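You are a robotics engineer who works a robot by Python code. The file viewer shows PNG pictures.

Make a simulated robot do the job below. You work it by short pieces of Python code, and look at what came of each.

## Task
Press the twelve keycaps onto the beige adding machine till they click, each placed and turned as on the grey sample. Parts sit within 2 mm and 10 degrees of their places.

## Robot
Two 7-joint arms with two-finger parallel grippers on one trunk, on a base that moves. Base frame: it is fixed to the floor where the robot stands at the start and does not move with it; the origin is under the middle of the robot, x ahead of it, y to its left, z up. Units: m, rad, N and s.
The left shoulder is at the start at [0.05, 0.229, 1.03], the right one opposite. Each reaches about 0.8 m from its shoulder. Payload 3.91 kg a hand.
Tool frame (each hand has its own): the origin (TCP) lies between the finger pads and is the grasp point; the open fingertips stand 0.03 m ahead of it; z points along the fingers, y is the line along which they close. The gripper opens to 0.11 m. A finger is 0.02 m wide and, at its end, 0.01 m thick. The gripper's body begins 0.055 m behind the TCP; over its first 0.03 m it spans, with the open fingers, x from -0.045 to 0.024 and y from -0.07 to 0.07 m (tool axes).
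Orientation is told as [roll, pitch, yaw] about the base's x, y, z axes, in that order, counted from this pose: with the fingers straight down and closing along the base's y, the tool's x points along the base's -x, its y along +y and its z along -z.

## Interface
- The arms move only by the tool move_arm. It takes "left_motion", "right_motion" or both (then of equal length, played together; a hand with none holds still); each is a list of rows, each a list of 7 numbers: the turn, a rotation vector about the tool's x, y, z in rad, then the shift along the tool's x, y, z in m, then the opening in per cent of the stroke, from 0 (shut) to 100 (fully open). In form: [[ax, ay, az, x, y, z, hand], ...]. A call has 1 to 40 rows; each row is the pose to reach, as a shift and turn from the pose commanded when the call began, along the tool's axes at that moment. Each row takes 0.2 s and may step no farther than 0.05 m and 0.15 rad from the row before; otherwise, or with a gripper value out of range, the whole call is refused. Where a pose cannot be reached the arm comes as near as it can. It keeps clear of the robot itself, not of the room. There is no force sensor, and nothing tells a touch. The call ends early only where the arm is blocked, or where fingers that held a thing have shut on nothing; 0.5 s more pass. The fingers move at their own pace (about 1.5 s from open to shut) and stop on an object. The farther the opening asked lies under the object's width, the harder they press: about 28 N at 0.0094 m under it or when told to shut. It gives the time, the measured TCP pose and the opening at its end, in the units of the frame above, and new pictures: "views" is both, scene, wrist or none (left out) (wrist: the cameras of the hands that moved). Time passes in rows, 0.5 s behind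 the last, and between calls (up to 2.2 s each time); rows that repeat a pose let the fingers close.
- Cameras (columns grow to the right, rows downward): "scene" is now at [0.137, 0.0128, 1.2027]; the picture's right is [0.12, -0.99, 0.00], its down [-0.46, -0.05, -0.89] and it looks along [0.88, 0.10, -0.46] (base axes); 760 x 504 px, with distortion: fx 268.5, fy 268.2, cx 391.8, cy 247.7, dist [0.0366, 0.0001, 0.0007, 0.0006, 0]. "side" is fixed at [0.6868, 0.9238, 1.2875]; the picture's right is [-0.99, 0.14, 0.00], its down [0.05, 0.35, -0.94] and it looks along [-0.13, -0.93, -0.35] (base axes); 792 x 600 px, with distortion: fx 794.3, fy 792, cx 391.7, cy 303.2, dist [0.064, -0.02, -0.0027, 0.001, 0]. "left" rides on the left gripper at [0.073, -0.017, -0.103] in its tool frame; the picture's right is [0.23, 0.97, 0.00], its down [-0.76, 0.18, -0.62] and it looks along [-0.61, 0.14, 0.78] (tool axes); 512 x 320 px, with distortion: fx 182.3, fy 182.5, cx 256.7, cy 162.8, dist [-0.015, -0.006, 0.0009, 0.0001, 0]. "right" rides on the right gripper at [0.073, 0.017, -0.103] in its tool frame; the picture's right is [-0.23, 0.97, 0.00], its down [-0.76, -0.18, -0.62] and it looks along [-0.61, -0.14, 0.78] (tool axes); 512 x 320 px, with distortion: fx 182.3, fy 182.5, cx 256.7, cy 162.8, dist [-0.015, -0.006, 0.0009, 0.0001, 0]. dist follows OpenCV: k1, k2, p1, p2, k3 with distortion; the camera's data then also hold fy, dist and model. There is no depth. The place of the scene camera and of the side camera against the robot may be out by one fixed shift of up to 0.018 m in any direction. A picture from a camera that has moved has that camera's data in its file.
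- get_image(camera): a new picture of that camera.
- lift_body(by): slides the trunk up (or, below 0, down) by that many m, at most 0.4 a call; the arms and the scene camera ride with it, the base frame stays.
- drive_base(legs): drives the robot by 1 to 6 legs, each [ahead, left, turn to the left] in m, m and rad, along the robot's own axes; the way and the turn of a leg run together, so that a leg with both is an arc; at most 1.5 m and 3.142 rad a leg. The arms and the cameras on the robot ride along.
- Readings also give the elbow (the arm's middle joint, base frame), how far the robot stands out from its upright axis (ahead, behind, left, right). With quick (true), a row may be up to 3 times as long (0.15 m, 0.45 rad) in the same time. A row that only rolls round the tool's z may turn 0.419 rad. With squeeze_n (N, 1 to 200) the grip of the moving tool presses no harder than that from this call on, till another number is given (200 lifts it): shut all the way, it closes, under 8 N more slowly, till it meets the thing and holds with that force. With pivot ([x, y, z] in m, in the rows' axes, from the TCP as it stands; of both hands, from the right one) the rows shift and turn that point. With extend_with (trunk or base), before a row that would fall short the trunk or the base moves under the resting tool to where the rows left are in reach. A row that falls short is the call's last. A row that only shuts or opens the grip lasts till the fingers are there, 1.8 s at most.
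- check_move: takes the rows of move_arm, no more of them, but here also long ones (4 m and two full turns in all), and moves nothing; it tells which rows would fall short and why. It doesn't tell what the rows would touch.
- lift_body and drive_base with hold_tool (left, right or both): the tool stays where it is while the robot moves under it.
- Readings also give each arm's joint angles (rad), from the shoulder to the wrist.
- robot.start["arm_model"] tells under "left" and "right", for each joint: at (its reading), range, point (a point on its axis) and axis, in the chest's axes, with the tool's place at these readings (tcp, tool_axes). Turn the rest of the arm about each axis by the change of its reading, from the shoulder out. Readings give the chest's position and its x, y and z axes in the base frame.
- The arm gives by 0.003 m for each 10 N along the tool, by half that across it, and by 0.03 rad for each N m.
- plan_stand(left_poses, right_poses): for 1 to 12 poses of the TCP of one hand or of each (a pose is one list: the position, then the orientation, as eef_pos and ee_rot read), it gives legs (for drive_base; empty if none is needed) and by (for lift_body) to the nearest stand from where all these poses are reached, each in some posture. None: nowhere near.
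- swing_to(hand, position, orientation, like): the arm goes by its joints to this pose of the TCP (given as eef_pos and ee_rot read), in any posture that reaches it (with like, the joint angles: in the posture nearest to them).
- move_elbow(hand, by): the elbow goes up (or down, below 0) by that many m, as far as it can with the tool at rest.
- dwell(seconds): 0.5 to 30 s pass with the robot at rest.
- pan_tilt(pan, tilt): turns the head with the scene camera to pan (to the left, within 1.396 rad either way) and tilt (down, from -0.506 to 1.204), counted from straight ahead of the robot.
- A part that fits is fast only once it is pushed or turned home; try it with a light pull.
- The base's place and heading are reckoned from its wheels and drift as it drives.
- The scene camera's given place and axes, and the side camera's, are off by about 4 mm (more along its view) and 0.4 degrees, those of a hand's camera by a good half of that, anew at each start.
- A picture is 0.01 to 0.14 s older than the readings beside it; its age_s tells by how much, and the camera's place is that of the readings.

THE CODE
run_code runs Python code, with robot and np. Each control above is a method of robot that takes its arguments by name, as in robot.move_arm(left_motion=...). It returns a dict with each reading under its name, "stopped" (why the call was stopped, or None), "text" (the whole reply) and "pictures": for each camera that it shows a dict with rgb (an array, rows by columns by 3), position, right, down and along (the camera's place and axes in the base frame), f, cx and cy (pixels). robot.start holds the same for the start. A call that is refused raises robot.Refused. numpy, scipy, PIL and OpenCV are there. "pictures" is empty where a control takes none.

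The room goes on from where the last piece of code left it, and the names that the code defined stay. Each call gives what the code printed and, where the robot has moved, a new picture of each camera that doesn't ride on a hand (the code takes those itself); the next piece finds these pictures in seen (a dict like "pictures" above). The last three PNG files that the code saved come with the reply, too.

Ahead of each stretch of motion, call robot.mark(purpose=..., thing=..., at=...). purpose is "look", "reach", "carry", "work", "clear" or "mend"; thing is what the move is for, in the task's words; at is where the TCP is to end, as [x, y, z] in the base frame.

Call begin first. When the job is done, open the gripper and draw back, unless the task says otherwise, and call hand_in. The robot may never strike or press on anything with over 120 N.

Request:
begin()

```text
The code runs in /workdir/runs/start0.
clock: 0.0
left_eef_pos: [0.3925, 0.1373, 1.1539]
left_ee_rot: [0.0, 0.0, 0.003]
left_gripper_width: 0.1103
left_joint angles: [2.258, 0.538, -1.492, 1.494, -0.965, 2.011, -2.019]
left_elbow: [0.2629, 0.3723, 1.2081]
right_eef_pos: [0.398, -0.1202, 1.2082]
right_ee_rot: [0.001, -0.001, 0.0]
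right_gripper_width: 0.1101
right_joint angles: [2.47, 0.393, -1.719, 1.244, -0.817, 2.011, -2.178]
right_elbow: [0.2357, -0.3281, 1.259]
trunk travel left (down, up): [-0.25, 0.253]
robot x, y, heading: [-0.0016, -0.0001, -0.002]
stands out: [0.446, 0.295, 0.435, 0.396]
chest position: [-0.0003, -0.0001, 1.0299]
chest axes: [[1.0, 0.0, 0.0], [0.0, 1.0, 0.0], [0.0, 0.0, 1.0]]
head pan, tilt: [0.119, 0.482]
at 0 s; pictures: scene, side
```

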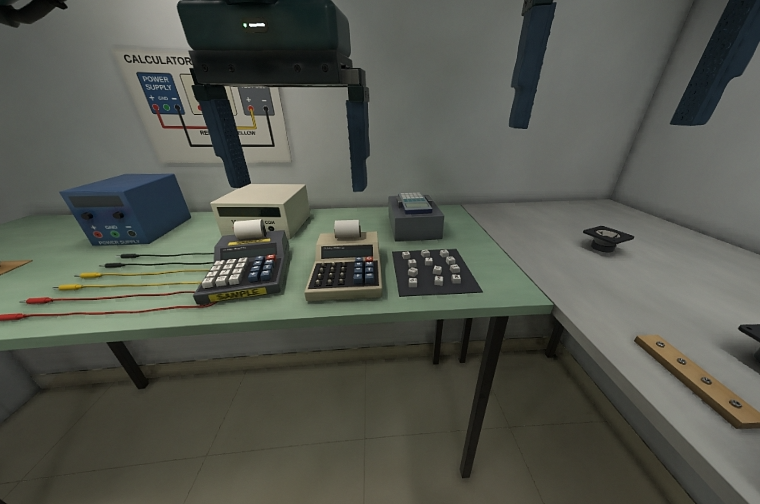

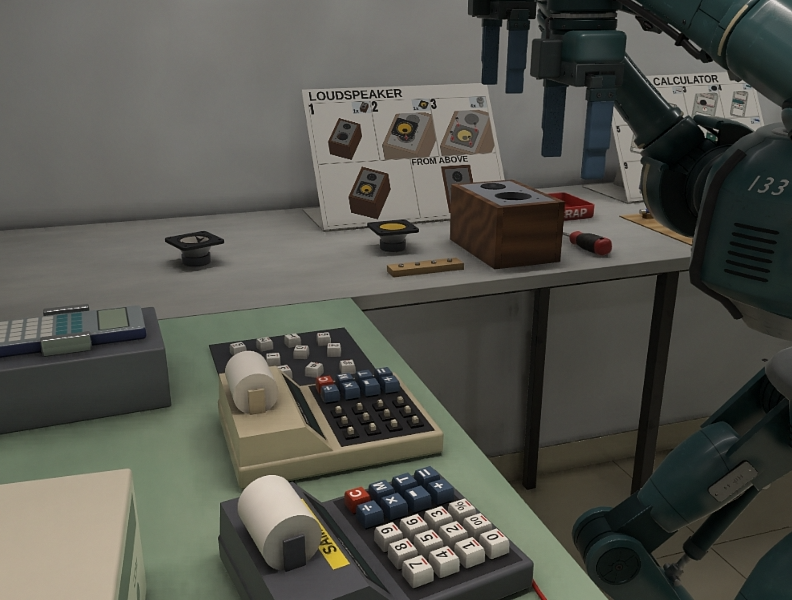

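```python
import cv2, json
from PIL import Image
S=robot.start
print(S.keys())
print(S['arm_model'])
for k,p in S['pictures'].items():
    print(k,{a:b for a,b in p.items() if a!='rgb'})
def save(rgb,name,box=None,s=1):
    im=rgb if box is None else rgb[box[1]:box[3],box[0]:box[2]]
    im=cv2.resize(np.ascontiguousarray(im),None,fx=s,fy=s,interpolation=cv2.INTER_CUBIC)
    Image.fromarray(im).save(name)
save(S['pictures']['scene']['rgb'],'a.png',(180,200,500,320),5)
save(S['pictures']['side']['rgb'],'b.png',(190,310,550,600),4)
r=robot.get_image(camera='left');print(r.keys()); p=r['pictures']['left'];print({a:b for a,b in p.items() if a!='rgb'})
save(p['rgb'],'c.png',None,2)
```

```text
dict_keys(['stopped', 'text', 'clock', 'left_eef_pos', 'left_ee_rot', 'left_gripper_width', 'left_joint angles', 'left_elbow', 'right_eef_pos', 'right_ee_rot', 'right_gripper_width', 'right_joint angles', 'right_elbow', 'trunk travel left (down, up)', 'robot x, y, heading', 'stands out', 'chest position', 'chest axes', 'head pan, tilt', 'pictures', 'arm_model'])
{'left': {'at': [2.25881, 0.53739, -1.49156, 1.4947, -0.96587, 2.00992, -2.01935], 'range': [[-1.15192, 2.96706], [-0.40143, 2.56563], [-2.56563, 2.56563], [0.03491, 2.51327], [-2.86234, 2.86234], [-2.00713, 2.00713], [-3.00197, 3.00197]], 'point': [[0.05, 0.1646, 0.0], [0.05, 0.229, 0.0], [0.1117, 0.2766, 0.0507], [0.2626, 0.3706, 0.1768], [0.3131, 0.3039, 0.228], [0.3933, 0.1376, 0.3148], [0.3933, 0.1376, 0.2598]], 'axis': [[0.0, -1.0, 0.0], [-0.635, 0.0, 0.7725], [-0.6636, -0.5119, -0.5455], [0.6644, -0.068, -0.7443], [-0.3934, 0.8149, -0.4256], [0.9006, 0.4347, 0.0], [-0.0002, 0.0004, 1.0]], 'slides': [False, False, False, False, False, False, False], 'tcp': [0.3934, 0.1375, 0.1248], 'tool_axes': [[-1.0, -0.0012, -0.0002], [-0.0012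, 1.0, -0.0004], [0.0002, -0.0004, -1.0]]}, 'right': {'at': [2.46912, 0.39183, -1.71828, 1.24407, -0.81734, 2.00992, -2.17817], 'range': [[-1.15192, 2.96706], [-0.40143, 2.56563], [-2.56563, 2.56563], [0.03491, 2.51327], [-2.86234, 2.86234], [-2.00713, 2.00713], [-3.00197, 3.00197]], 'point': [[0.05, -0.1646, 0.0], [0.05, -0.229, 0.0], [0.1035, -0.2645, 0.0672], [0.2355, -0.3291, 0.2282], [0.2937, -0.2709, 0.2814], [0.3991, -0.1192, 0.3681], [0.3991, -0.1192, 0.3131]], 'axis': [[0.0, -1.0, 0.0], [0.7823, 0.0, -0.6229], [0.5757, -0.3819, 0.723], [-0.7388, 0.1358, 0.6601], [0.5165, 0.7432, 0.4252], [-0.8212, 0.5707, 0.0], [0.0, 0.0, -1.0]], 'slides': [False, False, False, False, False, False, False], 'tcp': [0.3991, -0.1192, 0.1781], 'tool_axes': [[-1.0, 0.0, 0.0], [0.0, 1.0, 0.0], [0.0, 0.0, -1.0]]}}
scene {'position': array([0.137 , 0.0128, 1.2027]), 'right': array([ 0.1175, -0.9931,  0.    ]), 'down': array([-0.4594, -0.0544, -0.8865]), 'along': array([ 0.8804,  0.1042, -0.4627]), 'f': 268.5, 'cx': 391.8, 'cy': 247.7, 'fy': 268.2, 'dist': array([0.0366, 0.0001, 0.0007, 0.0006, 0.    ]), 'model': 'radial', 'age_s': 0.033}
right {'position': array([ 0.326 , -0.1021,  1.3111]), 'right': array([0.227 , 0.9739, 0.0011]), 'down': array([ 0.7614, -0.1782,  0.6233]), 'along': array([ 0.6072, -0.1407, -0.7819]), 'f': 182.3, 'cx': 256.7, 'cy': 162.8, 'fy': 182.5, 'dist': array([-0.015 , -0.006 ,  0.0009,  0.0001,  0.    ]), 'model': 'radial', 'age_s': 0.015}
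left {'position': array([0.3202, 0.1206, 1.258 ]), 'right': array([-0.2288,  0.9735,  0.0012]), 'down': array([0.7618, 0.1783, 0.6229]), 'along': array([ 0.6062,  0.1434, -0.7823]), 'f': 182.3, 'cx': 256.7, 'cy': 162.8, 'fy': 182.5, 'dist': array([-0.015 , -0.006 ,  0.0009,  0.0001,  0.    ]), 'model': 'radial', 'age_s': 0.029}
side {'position': array([0.6868, 0.9238, 1.2875]), 'right': array([-0.9899,  0.1415,  0.    ]), 'down': array([ 0.0496,  0.347 , -0.9365]), 'along': array([-0.1325, -0.9271, -0.3505]), 'f': 794.3, 'cx': 391.7, 'cy': 303.2, 'fy': 792.0, 'dist': array([ 0.064 , -0.02  , -0.0027,  0.001 ,  0.    ]), 'model': 'radial', 'age_s': 0.044}
dict_keys(['stopped', 'text', 'taken', 'pictures'])
{'position': array([0.3202, 0.1206, 1.258 ]), 'right': array([-0.2288,  0.9735,  0.0012]), 'down': array([0.7618, 0.1783, 0.6229]), 'along': array([ 0.6062,  0.1434, -0.7823]), 'f': 182.3, 'cx': 256.7, 'cy': 162.8, 'fy': 182.5, 'dist': array([-0.015 , -0.006 ,  0.0009,  0.0001,  0.    ]), 'model': 'radial', 'age_s': 0.029}
at 0 s; pictures: a.png, b.png, c.png
```

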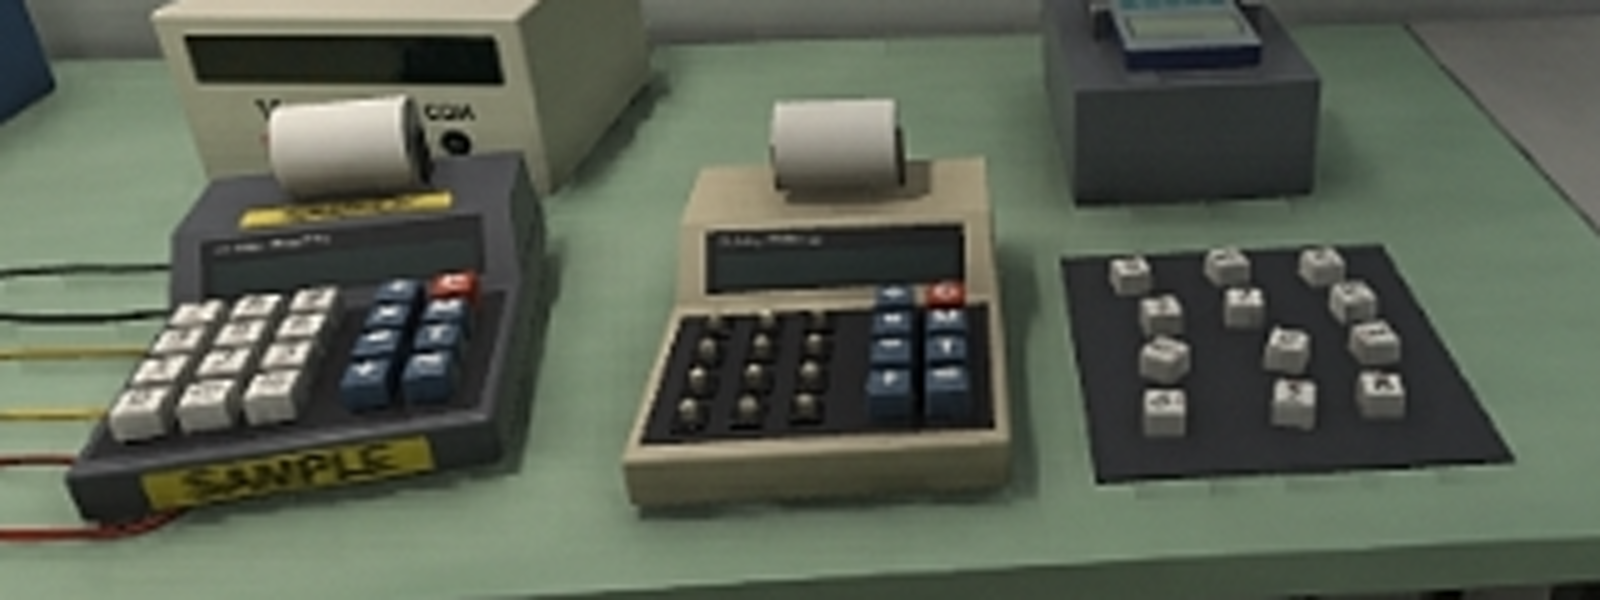

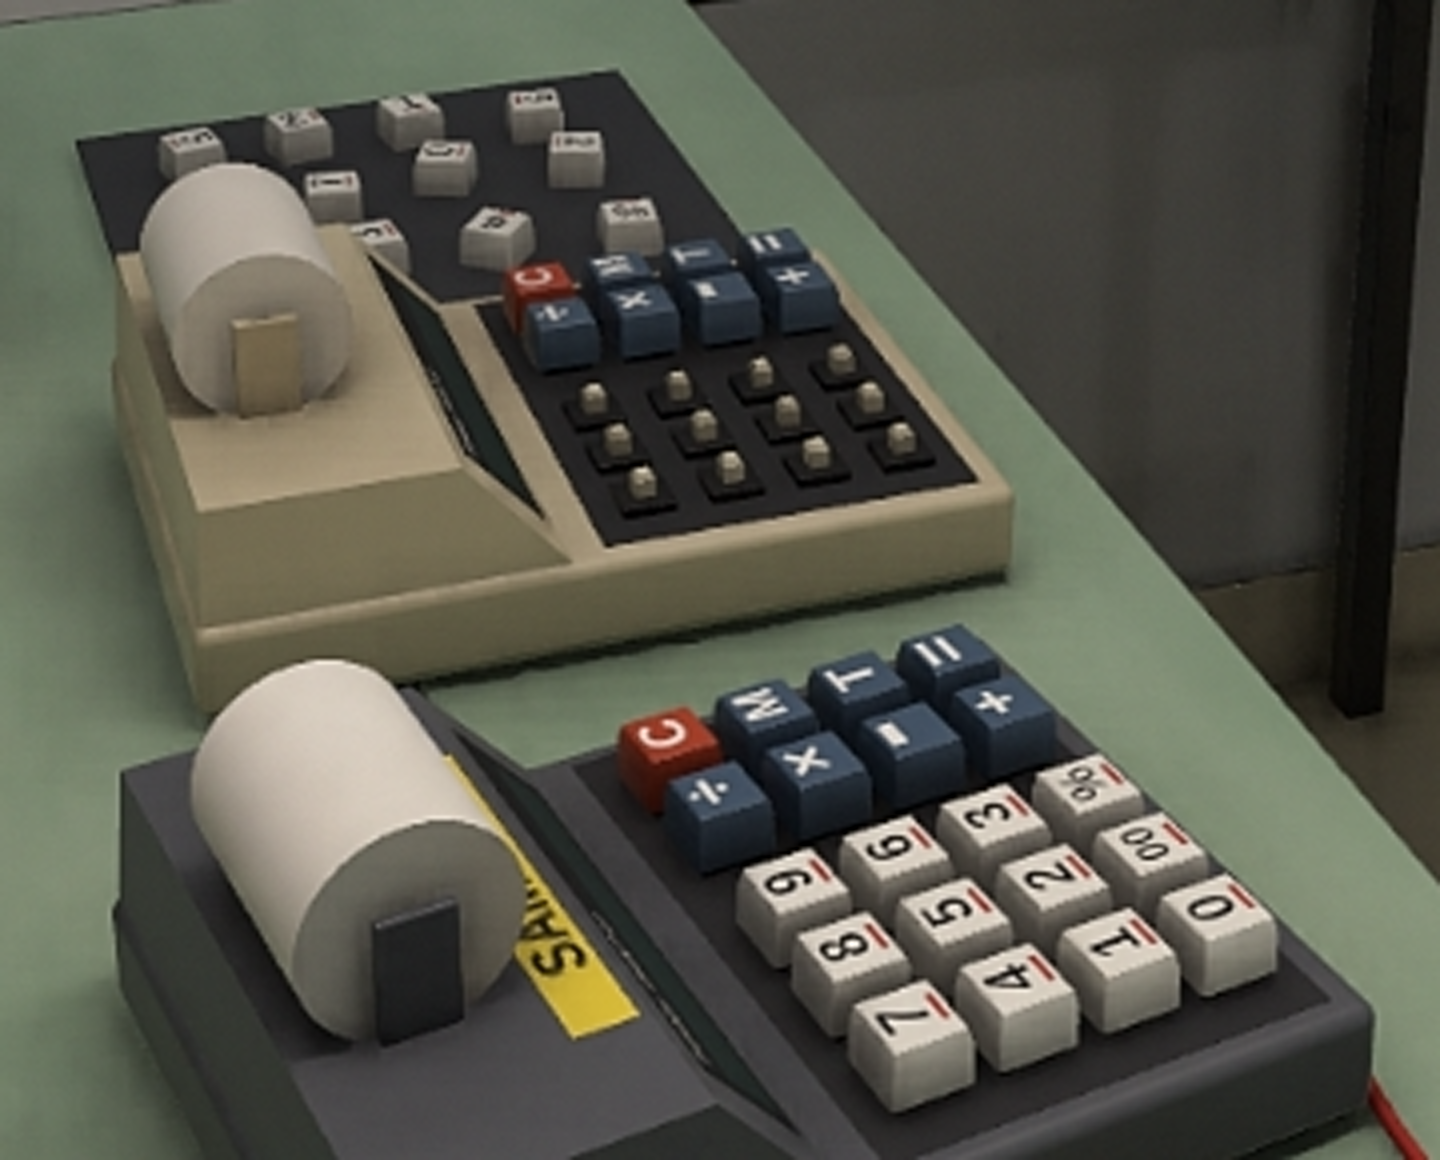

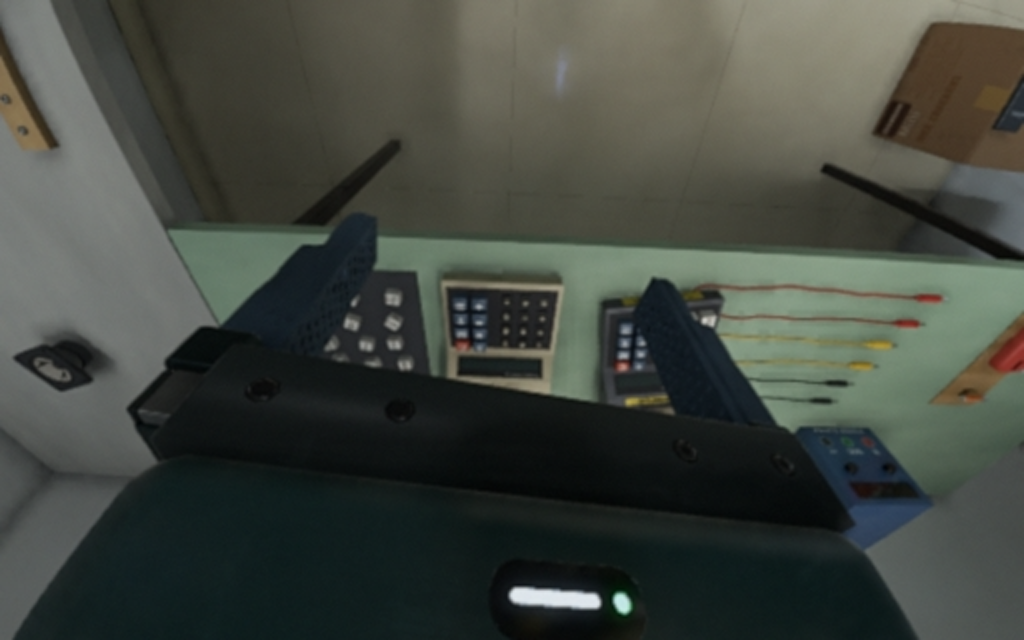

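```python
from scipy.spatial.transform import Rotation as Rot
from scipy.optimize import least_squares
def Kof(p): return np.array([[p['f'],0,p['cx']],[0,p['fy'],p['cy']],[0,0,1.]])
def Rof(p):
    M=np.array([p['right'],p['down'],p['along']],float)
    u,_,v=np.linalg.svd(M); return u@v
def ray(p,uv):
    n=cv2.undistortPoints(np.array(uv,float).reshape(-1,1,2),Kof(p),np.array(p['dist'],float)).reshape(-1,2)
    d=np.c_[n,np.ones(len(n))]@Rof(p)
    return d/np.linalg.norm(d,axis=1)[:,None]
def proj(p,X):
    X=np.array(X,float).reshape(-1,3)
    c=(X-p['position'])@Rof(p).T
    x=c[:,0]/c[:,2];y=c[:,1]/c[:,2];r2=x*x+y*y
    k1,k2,p1,p2,k3=p['dist']
    f=1+k1*r2+k2*r2*r2+k3*r2**3
    xd=x*f+2*p1*x*y+p2*(r2+2*x*x); yd=y*f+p1*(r2+2*y*y)+2*p2*x*y
    return np.c_[p['f']*xd+p['cx'],p['fy']*yd+p['cy']]
def onz(p,uv,z):
    d=ray(p,uv); t=(z-p['position'][2])/d[:,2]
    return p['position']+d*t[:,None]
def tri(ps,uvs):
    A=np.zeros((3,3));b=np.zeros(3);L=[]
    for p,uv in zip(ps,uvs):
        d=ray(p,uv)[0];M=np.eye(3)-np.outer(d,d);A+=M;b+=M@p['position'];L.append((M,p['position']))
    X=np.linalg.solve(A,b)
    return X,[float(np.linalg.norm(M@(X-o))) for M,o in L]
def ortho(p,x0,x1,y0,y1,z,res=0.0002):
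    # up = +x, left = +y
    xs=np.arange(x1,x0,-res);ys=np.arange(y1,y0,-res)
    X,Y=np.meshgrid(xs,ys,indexing='ij')
    uv=proj(p,np.c_[X.ravel(),Y.ravel(),np.full(X.size,z)]).astype(np.float32).reshape(len(xs),len(ys),2)
    return cv2.remap(np.ascontiguousarray(p['rgb']),uv[...,0],uv[...,1],cv2.INTER_CUBIC)
sc=S['pictures']['scene'];sd=S['pictures']['side']
A=lambda u,v:((u+.5)/5-.5+180,(v+.5)/5-.5+200)
B=lambda u,v:((u+.5)/4-.5+190,(v+.5)/4-.5+310)
np.set_printoptions(precision=4,suppress=True)
for n,a,b in [('mat near right',(1515,461),(618,70)),('mat far right',(1383,245),(76,141)),('panel near left',(640,444),(979,481)),('panel far left',(681,316),(606,547)),('C top',(945,290),(537,274)),('stem0',(689,403),(902,430)),('stem%',(806,400),(841,350)),('sample C',(455,280),(665,732)),('sample0',(137,400),(1213,905)),('cap nr',(1380,380),(533,101)),('cap nl',(1164,397),(630,211))]:
    print(n,*tri([sc,sd],[A(*a),B(*b)]))
p=robot.get_image(camera='right')['pictures']['right'];save(p['rgb'],'c.png',None,2)
```

```text
mat near right [ 0.607  -0.1194  0.8623] [0.0021140803711596507, 0.0021140803711598636]
mat far right [ 0.7924 -0.0829  0.863 ] [0.0030701624774696185, 0.0030701624774697495]
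panel near left [0.5451 0.2283 0.8863] [0.0017541580745357253, 0.001754158074535589]
panel far left [0.6409 0.2479 0.8868] [0.0015401401419501827, 0.001540140141950234]
C top [0.6497 0.1267 0.9031] [0.0018626795565253927, 0.0018626795565254762]
stem0 [0.5626 0.214  0.8947] [0.0019219022247503245, 0.0019219022247502705]
stem% [0.5709 0.1682 0.8945] [0.0014453917642640232, 0.0014453917642640063]
sample C [0.6365 0.3502 0.9016] [0.0014362141694271684, 0.0014362141694267377]
sample0 [0.5359 0.4238 0.9007] [0.00023406019395072955, 0.0002340601939505973]
cap nr [ 0.6403 -0.0663  0.8752] [0.0028814866967046176, 0.0028814866967046]
cap nl [0.6161 0.0264 0.8751] [0.002859659644956277, 0.0028596596449562773]
at 0 s; pictures: c.png
```

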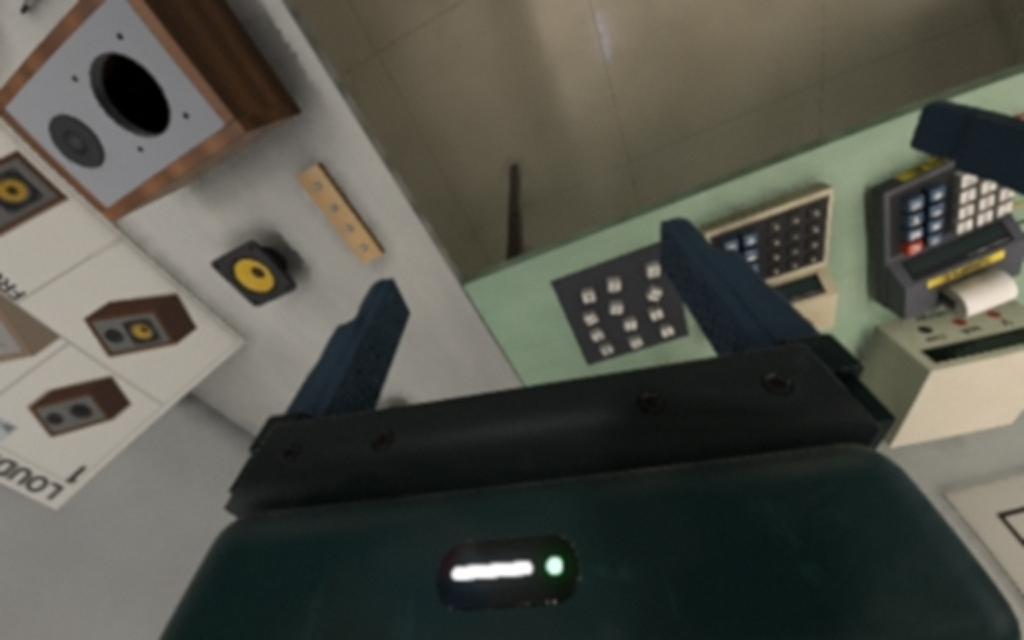

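```python
def avg(cam,n=8):
    ps=[robot.get_image(camera=cam)['pictures'][cam] for i in range(n)]
    p=dict(ps[-1]);p['rgbf']=np.mean([q['rgb'].astype(np.float32) for q in ps],0);p['rgb']=np.clip(p['rgbf']+.5,0,255).astype(np.uint8);return p
sd0=avg('side');sc0=avg('scene');l0=avg('left');r0=avg('right')
print(robot.get_image(camera='side')['text'])
save(ortho(sd0,0.50,0.68,0.28,0.50,0.9012,0.0002),'a.png')
save(ortho(sd0,0.52,0.70,0.06,0.28,0.8947,0.0002),'b.png')
save(ortho(sd0,0.56,0.82,-0.14,0.12,0.875,0.00025),'c.png')
```

```text
taken
at 0 s; pictures: a.png, b.png, c.png
```

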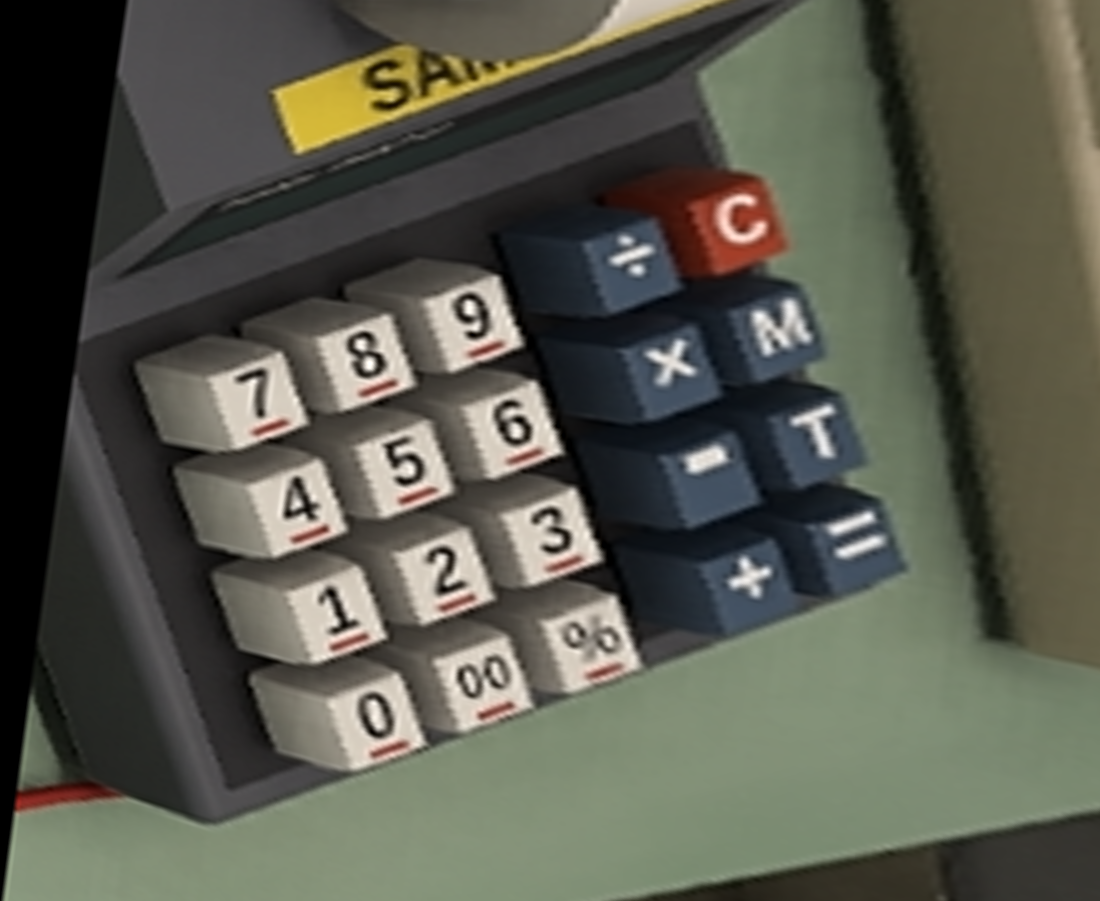

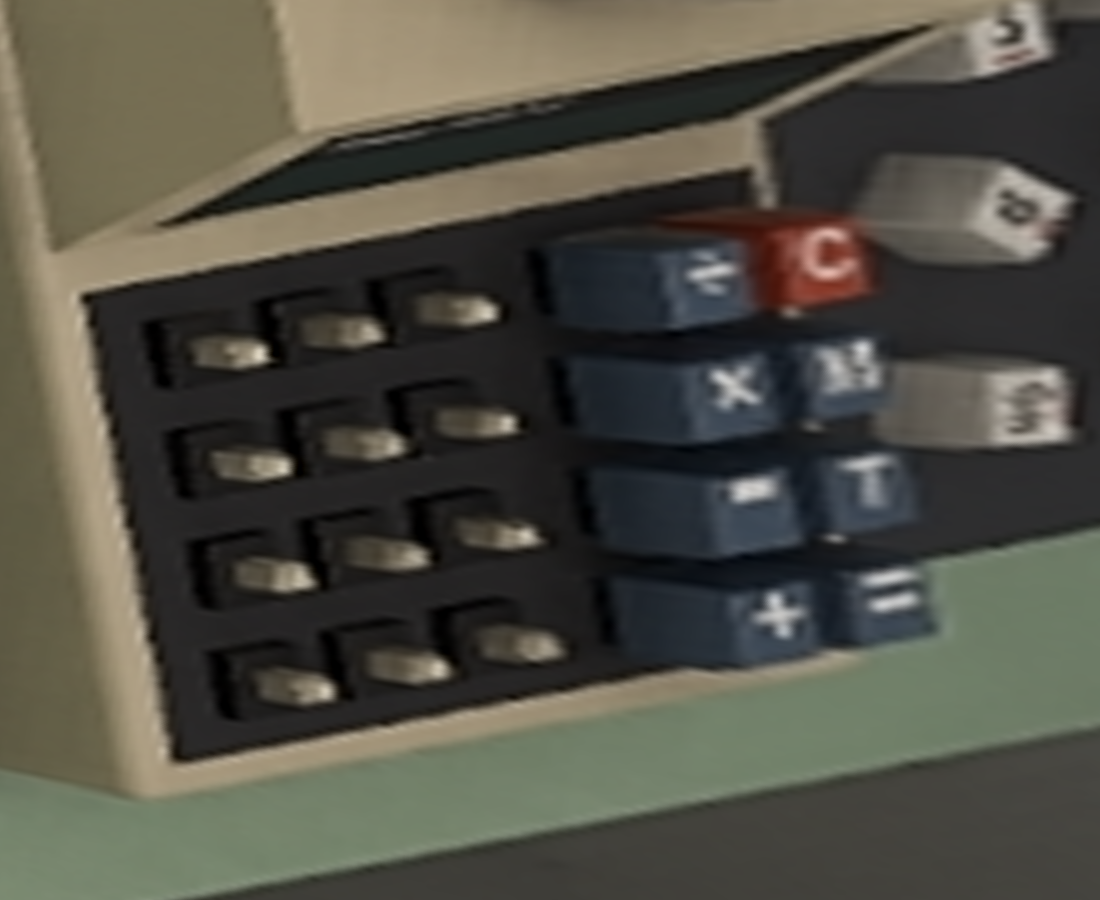

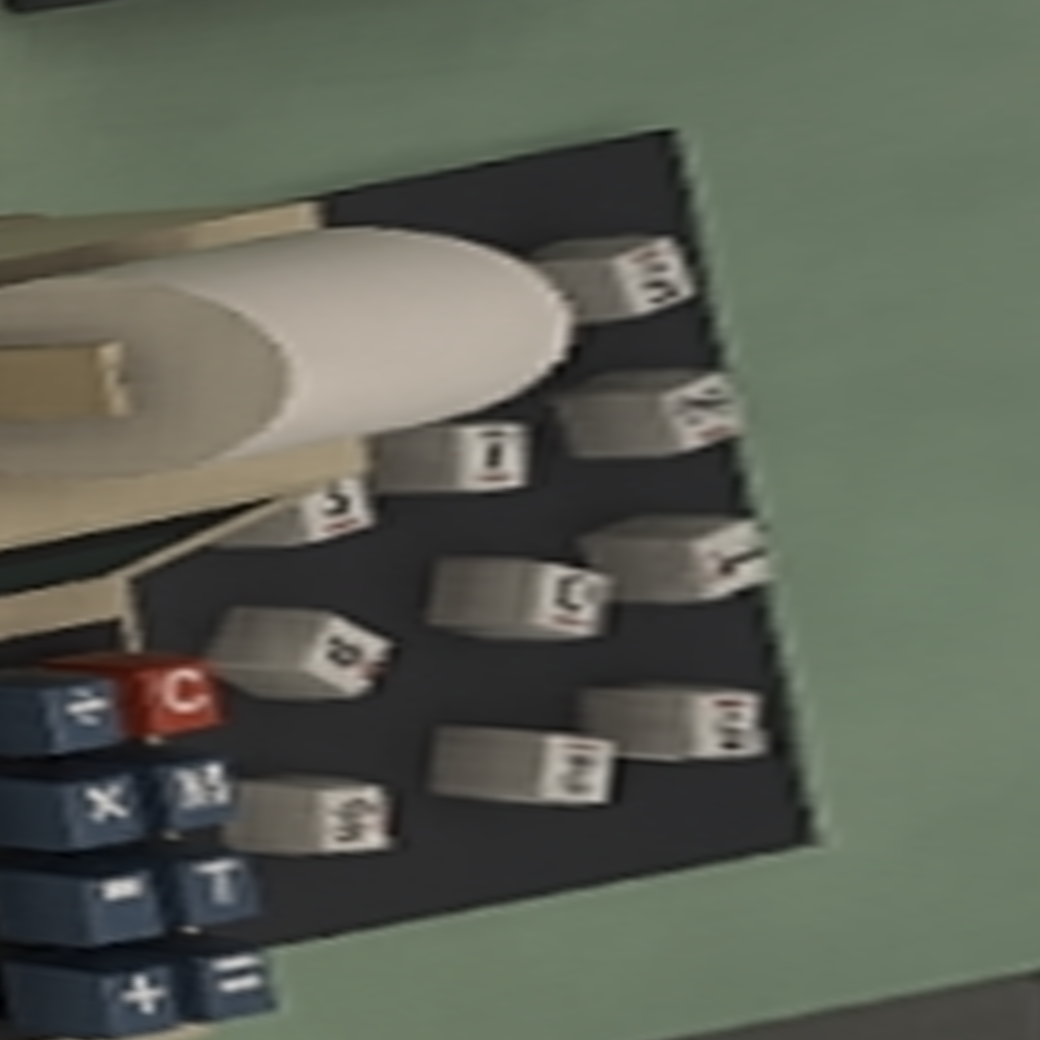

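```python
def gam(im,g=0.6): return (255*(im/255.)**g).astype(np.uint8)
save(gam(sd0['rgb']),'a.png',(320,375,440,455),12)
save(gam(sd0['rgb'],0.9),'b.png',(380,500,520,600),10)
save(gam(sd0['rgb'],0.6),'c.png',(440,0,792,600),2)
print('green edge',onz(sc0,[(553,305),(300,318),(0,340)],0.861))
print('grey edge',onz(sc0,[(553,305),(650,378),(759,462)],0.861))
print('grey edge side',onz(sd0,[(352,297),(690,257)],0.861))
print('legs',onz(sc0,[(466,476),(143,387),(437,363),(463,361),(550,357)],0.0))
print('roll',tri([sc0,sd0],[A(775,140),B(270,336)]))
```

```text
green edge [[ 0.5863 -0.2474  0.861 ]
 [ 0.4923  0.2234  0.861 ]
 [ 0.3994  0.6724  0.861 ]]
grey edge [[ 0.5863 -0.2474  0.861 ]
 [ 0.4393 -0.3141  0.861 ]
 [ 0.3482 -0.3516  0.861 ]]
grey edge side [[ 0.5831 -0.2405  0.861 ]
 [-0.0367 -0.3616  0.861 ]]
legs [[ 0.6723 -0.1954  0.    ]
 [ 0.8619  1.2931  0.    ]
 [ 1.1447 -0.1083  0.    ]
 [ 1.1748 -0.2458  0.    ]
 [ 1.2631 -0.7106  0.    ]]
roll (array([0.7196, 0.2239, 0.9397]), [0.003481634765081617, 0.003481634765081677])
at 0 s; pictures: a.png, b.png, c.png
```

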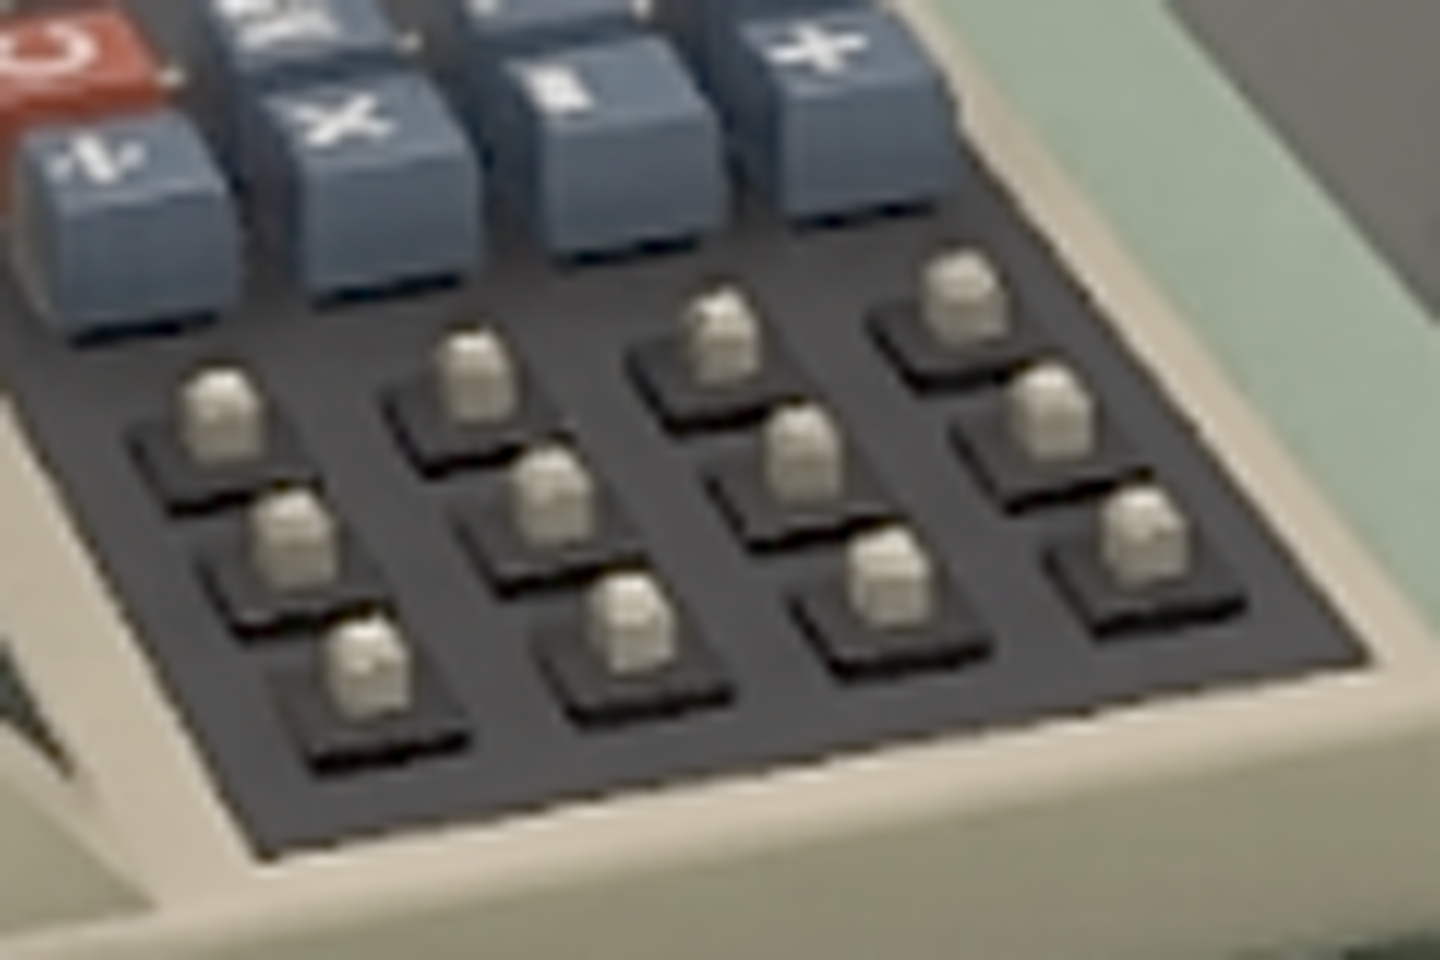

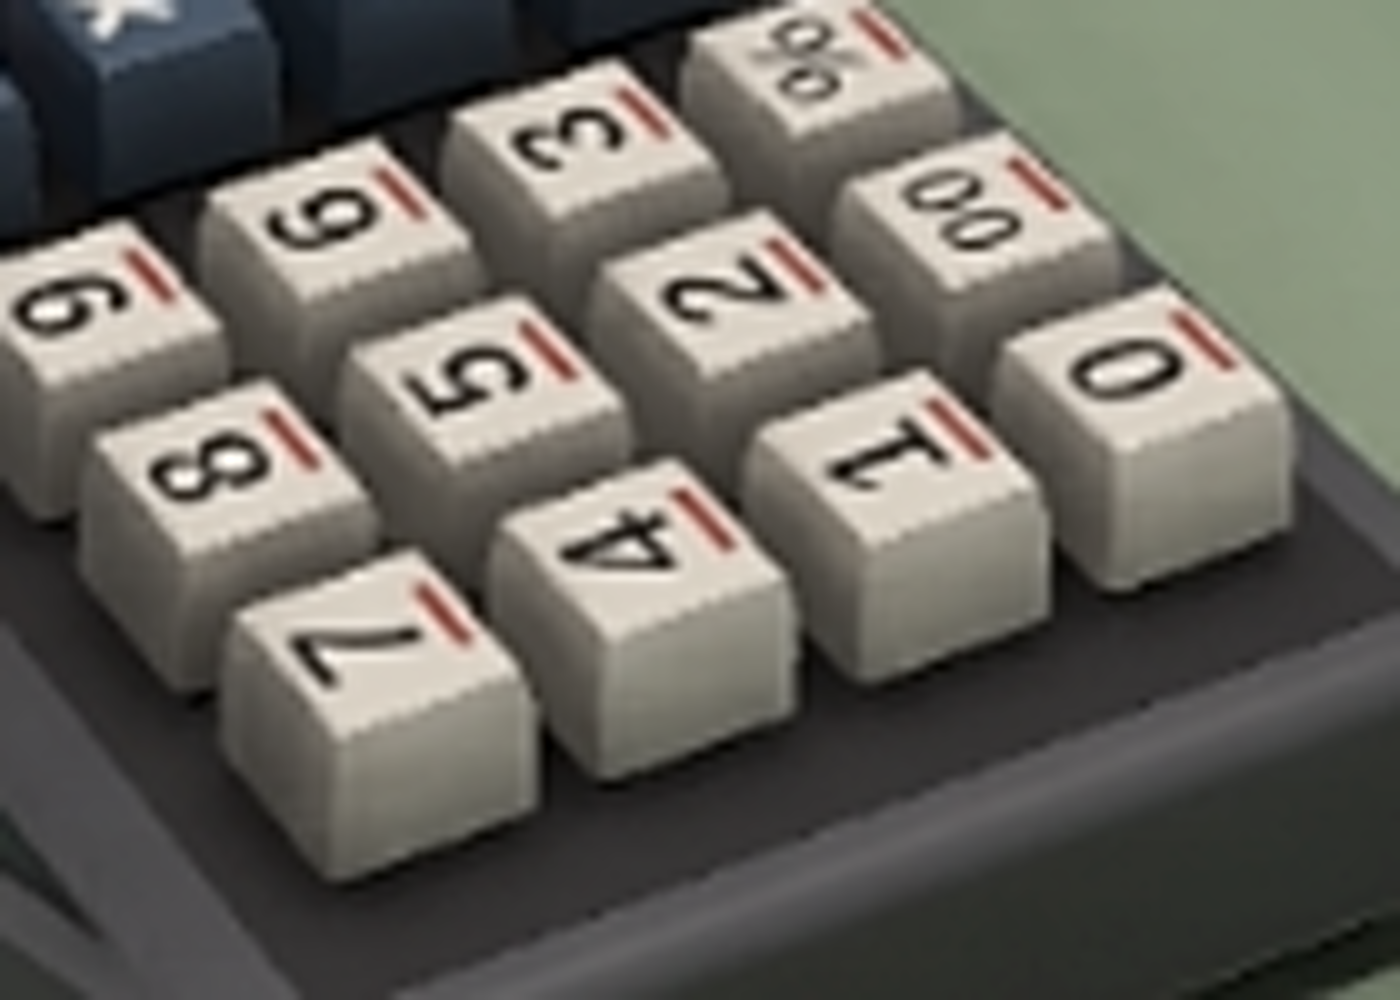

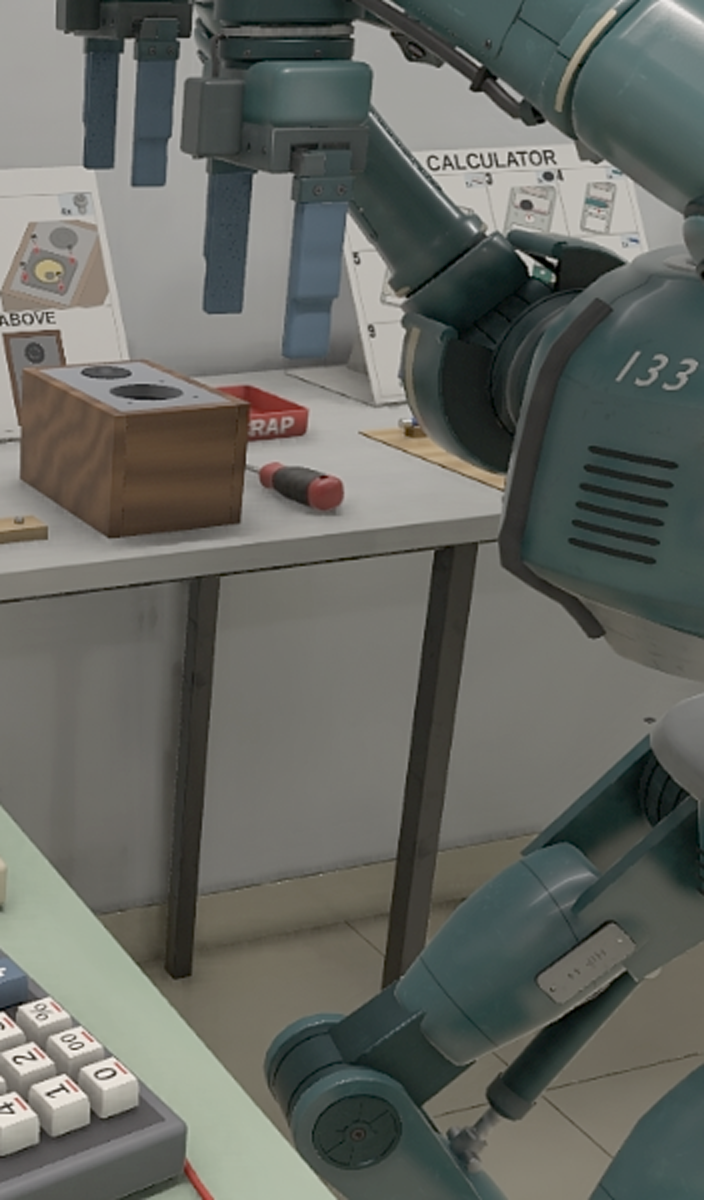

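```python
import time
AM=S['arm_model']['right']
def fk(q):
    R=np.eye(3);t=np.zeros(3);pts=[]
    for i in range(7):
        a=np.array(AM['axis'][i]);a/=np.linalg.norm(a);p=np.array(AM['point'][i])
        pts.append(R@p+t)
        Ri=Rot.from_rotvec(a*(q[i]-AM['at'][i])).as_matrix()
        t=R@(p-Ri@p)+t;R=R@Ri
    return R@np.array(AM['tcp'])+t,R@np.array(AM['tool_axes']).T,pts
R0=np.diag([-1.,1,-1])
def Rz(a): return Rot.from_rotvec([0,0,a]).as_matrix()
def Ryaw(deg): return Rz(np.radians(deg))@R0
def ikstep(q,P,R):
    q=np.array(q,float)
    for it in range(6):
        p,r,_=fk(q);e=np.r_[P-p,Rot.from_matrix(R@r.T).as_rotvec()]
        J=np.zeros((6,7))
        for i in range(7):
            d=q.copy();d[i]+=1e-5;p2,r2,_=fk(d);J[:,i]=np.r_[p2-p,Rot.from_matrix(r2@r.T).as_rotvec()]/1e-5
        q+=np.linalg.pinv(J)@e
    return q
for lift in (0,0.1):
    base=np.array([0.17,0.28,1.03+lift]);h=np.radians(11.3)
    q=np.array(AM['at']);p0,_,_=fk(q);y0=0
    for W,yaw in [((0.64,0.0,1.0),11),((0.62,0.03,0.897),11),((0.75,-0.045,0.897),-160),((0.563,0.214,0.925),11.5),((0.63,0.228,0.925),-78.5),((0.64,-0.066,0.897),11)]:
        P=Rz(-h)@(np.array(W)-base);y=yaw-11.3
        for s in np.linspace(0,1,15): q=ikstep(q,p0+(P-p0)*s,Ryaw(y0+(y-y0)*s))
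        p0,y0=P,y
        print(lift,W,yaw,q.round(2),(Rz(h)@fk(q)[2][3]+base).round(3))
# cap geometry from sample
C=lambda u,v:((u+.5)/10-.5+380,(v+.5)/10-.5+500)
top=onz(sd0,[C(238,598),C(417,548),C(521,677),C(340,735)],0.9012);print(top,np.linalg.norm(top-np.roll(top,1,0),axis=1))
for z in (0.8862,0.8872,0.8882):
    b=onz(sd0,[C(219,735),C(328,888),C(541,822)],z);print(z,np.linalg.norm(b[1:]-b[:-1],axis=1),(b[0]+b[2])/2-top.mean(0))
```

```text
0 (0.64, 0.0, 1.0) 11 [ 2.28  1.19 -1.93  1.79 -1.26  1.82 -2.55] [ 0.421 -0.19   1.11 ]
0 (0.62, 0.03, 0.897) 11 [ 2.12  1.24 -2.02  2.   -1.38  1.57 -2.42] [ 0.422 -0.197  1.084]
0 (0.75, -0.045, 0.897) -160 [ 2.07  1.02 -2.15  1.35 -1.29  1.49  0.09] [ 0.471 -0.154  1.105]
0 (0.563, 0.214, 0.925) 11.5 [ 2.05  0.74 -1.82  2.07 -1.23  1.48 -1.87] [ 0.516 -0.082  1.137]
0 (0.63, 0.228, 0.925) -78.5 [ 2.12  0.61 -1.99  1.8  -1.16  1.39 -0.51] [ 0.522 -0.049  1.16 ]
0 (0.64, -0.066, 0.897) 11 [ 2.16  1.41 -2.04  1.84 -1.46  1.65 -2.73] [ 0.383 -0.22   1.06 ]
0.1 (0.64, 0.0, 1.0) 11 [ 2.13  1.27 -2.03  1.9  -1.4   1.59 -2.54] [ 0.416 -0.201  1.181]
0.1 (0.62, 0.03, 0.897) 11 [ 1.94  1.23 -2.14  2.01 -1.56  1.32 -2.39] [ 0.433 -0.193  1.163]
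0.1 (0.75, -0.045, 0.897) -160 [ 1.86  1.02 -2.16  1.36 -1.34  1.28  0.1 ] [ 0.482 -0.153  1.17 ]
0.1 (0.563, 0.214, 0.925) 11.5 [ 1.89  0.71 -1.99  2.12 -1.46  1.28 -1.81] [ 0.533 -0.073  1.2  ]
0.1 (0.63, 0.228, 0.925) -78.5 [ 1.9   0.61 -2.04  1.84 -1.37  1.24 -0.44] [ 0.544 -0.045  1.207]
0.1 (0.64, -0.066, 0.897) 11 [ 1.98  1.41 -2.17  1.84 -1.56  1.37 -2.72] [ 0.388 -0.219  1.147]
[[0.6093 0.4421 0.9012]
 [0.5951 0.4384 0.9012]
 [0.5902 0.4537 0.9012]
 [0.6043 0.4581 0.9012]] [0.0167 0.0147 0.0161 0.0148]
0.8862 [0.0184 0.0175] [-0.0007 -0.0029 -0.015 ]
0.8872 [0.0183 0.0174] [-0.0004 -0.0018 -0.014 ]
0.8882 [0.0183 0.0174] [-0.0002 -0.0006 -0.013 ]
at 0 s; pictures: none, as the robot has not moved
```

```python
robot.mark(purpose='reach',thing='keycaps and the beige adding machine',at=[0.584,0.24,1.208])
r=robot.drive_base(legs=[[0.197,0.262,0.197]]);print(r['text']);last=r
r1=avg('right');l1=avg('left');sc1=avg('scene');sd1=avg('side')
print({a:b for a,b in r1.items() if 'rgb' not in a});print({a:b for a,b in sd1.items() if 'rgb' not in a})
save(r1['rgb'],'a.png',None,3)
save(ortho(sc1,0.56,0.82,-0.14,0.12,0.875,0.00025),'c.png')
```

```text
clock: 3.0
left_eef_pos: [0.5286, 0.4902, 1.1545]
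left_ee_rot: [0.001, -0.001, 0.195]
left_gripper_width: 0.1103
left_joint angles: [2.258, 0.538, -1.492, 1.494, -0.965, 2.011, -2.019]
left_elbow: [0.3556, 0.6948, 1.2075]
right_eef_pos: [0.586, 0.2392, 1.2078]
right_ee_rot: [0.0, 0.0, 0.198]
right_gripper_width: 0.1101
right_joint angles: [2.47, 0.391, -1.719, 1.244, -0.817, 2.011, -2.178]
right_elbow: [0.4649, 0.0018, 1.2571]
trunk travel left (down, up): [-0.25, 0.253]
robot x, y, heading: [0.1717, 0.2793, 0.196]
stands out: [0.446, 0.295, 0.435, 0.397]
chest position: [0.17, 0.2799, 1.0292]
chest axes: [[0.9808, 0.1952, 0.0002], [-0.1952, 0.9808, 0.0001], [-0.0002, -0.0002, 1.0]]
head pan, tilt: [0.117, 0.482]
{'position': array([0.5103, 0.2429, 1.3118]), 'right': array([0.0337, 0.9995, 0.0012]), 'down': array([ 0.7817, -0.0271,  0.6231]), 'along': array([ 0.6228, -0.0201, -0.7821]), 'f': 182.3, 'cx': 256.7, 'cy': 162.8, 'fy': 182.5, 'dist': array([-0.015 , -0.006 ,  0.0009,  0.0001,  0.    ]), 'model': 'radial', 'age_s': 0.022}
{'position': array([0.6868, 0.9238, 1.2875]), 'right': array([-0.9899,  0.1415,  0.    ]), 'down': array([ 0.0496,  0.347 , -0.9365]), 'along': array([-0.1325, -0.9271, -0.3505]), 'f': 794.3, 'cx': 391.7, 'cy': 303.2, 'fy': 792.0, 'dist': array([ 0.064 , -0.02  , -0.0027,  0.001 ,  0.    ]), 'model': 'radial', 'age_s': 0.05}
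at 3 s; pictures: scene, side, a.png, c.png
```

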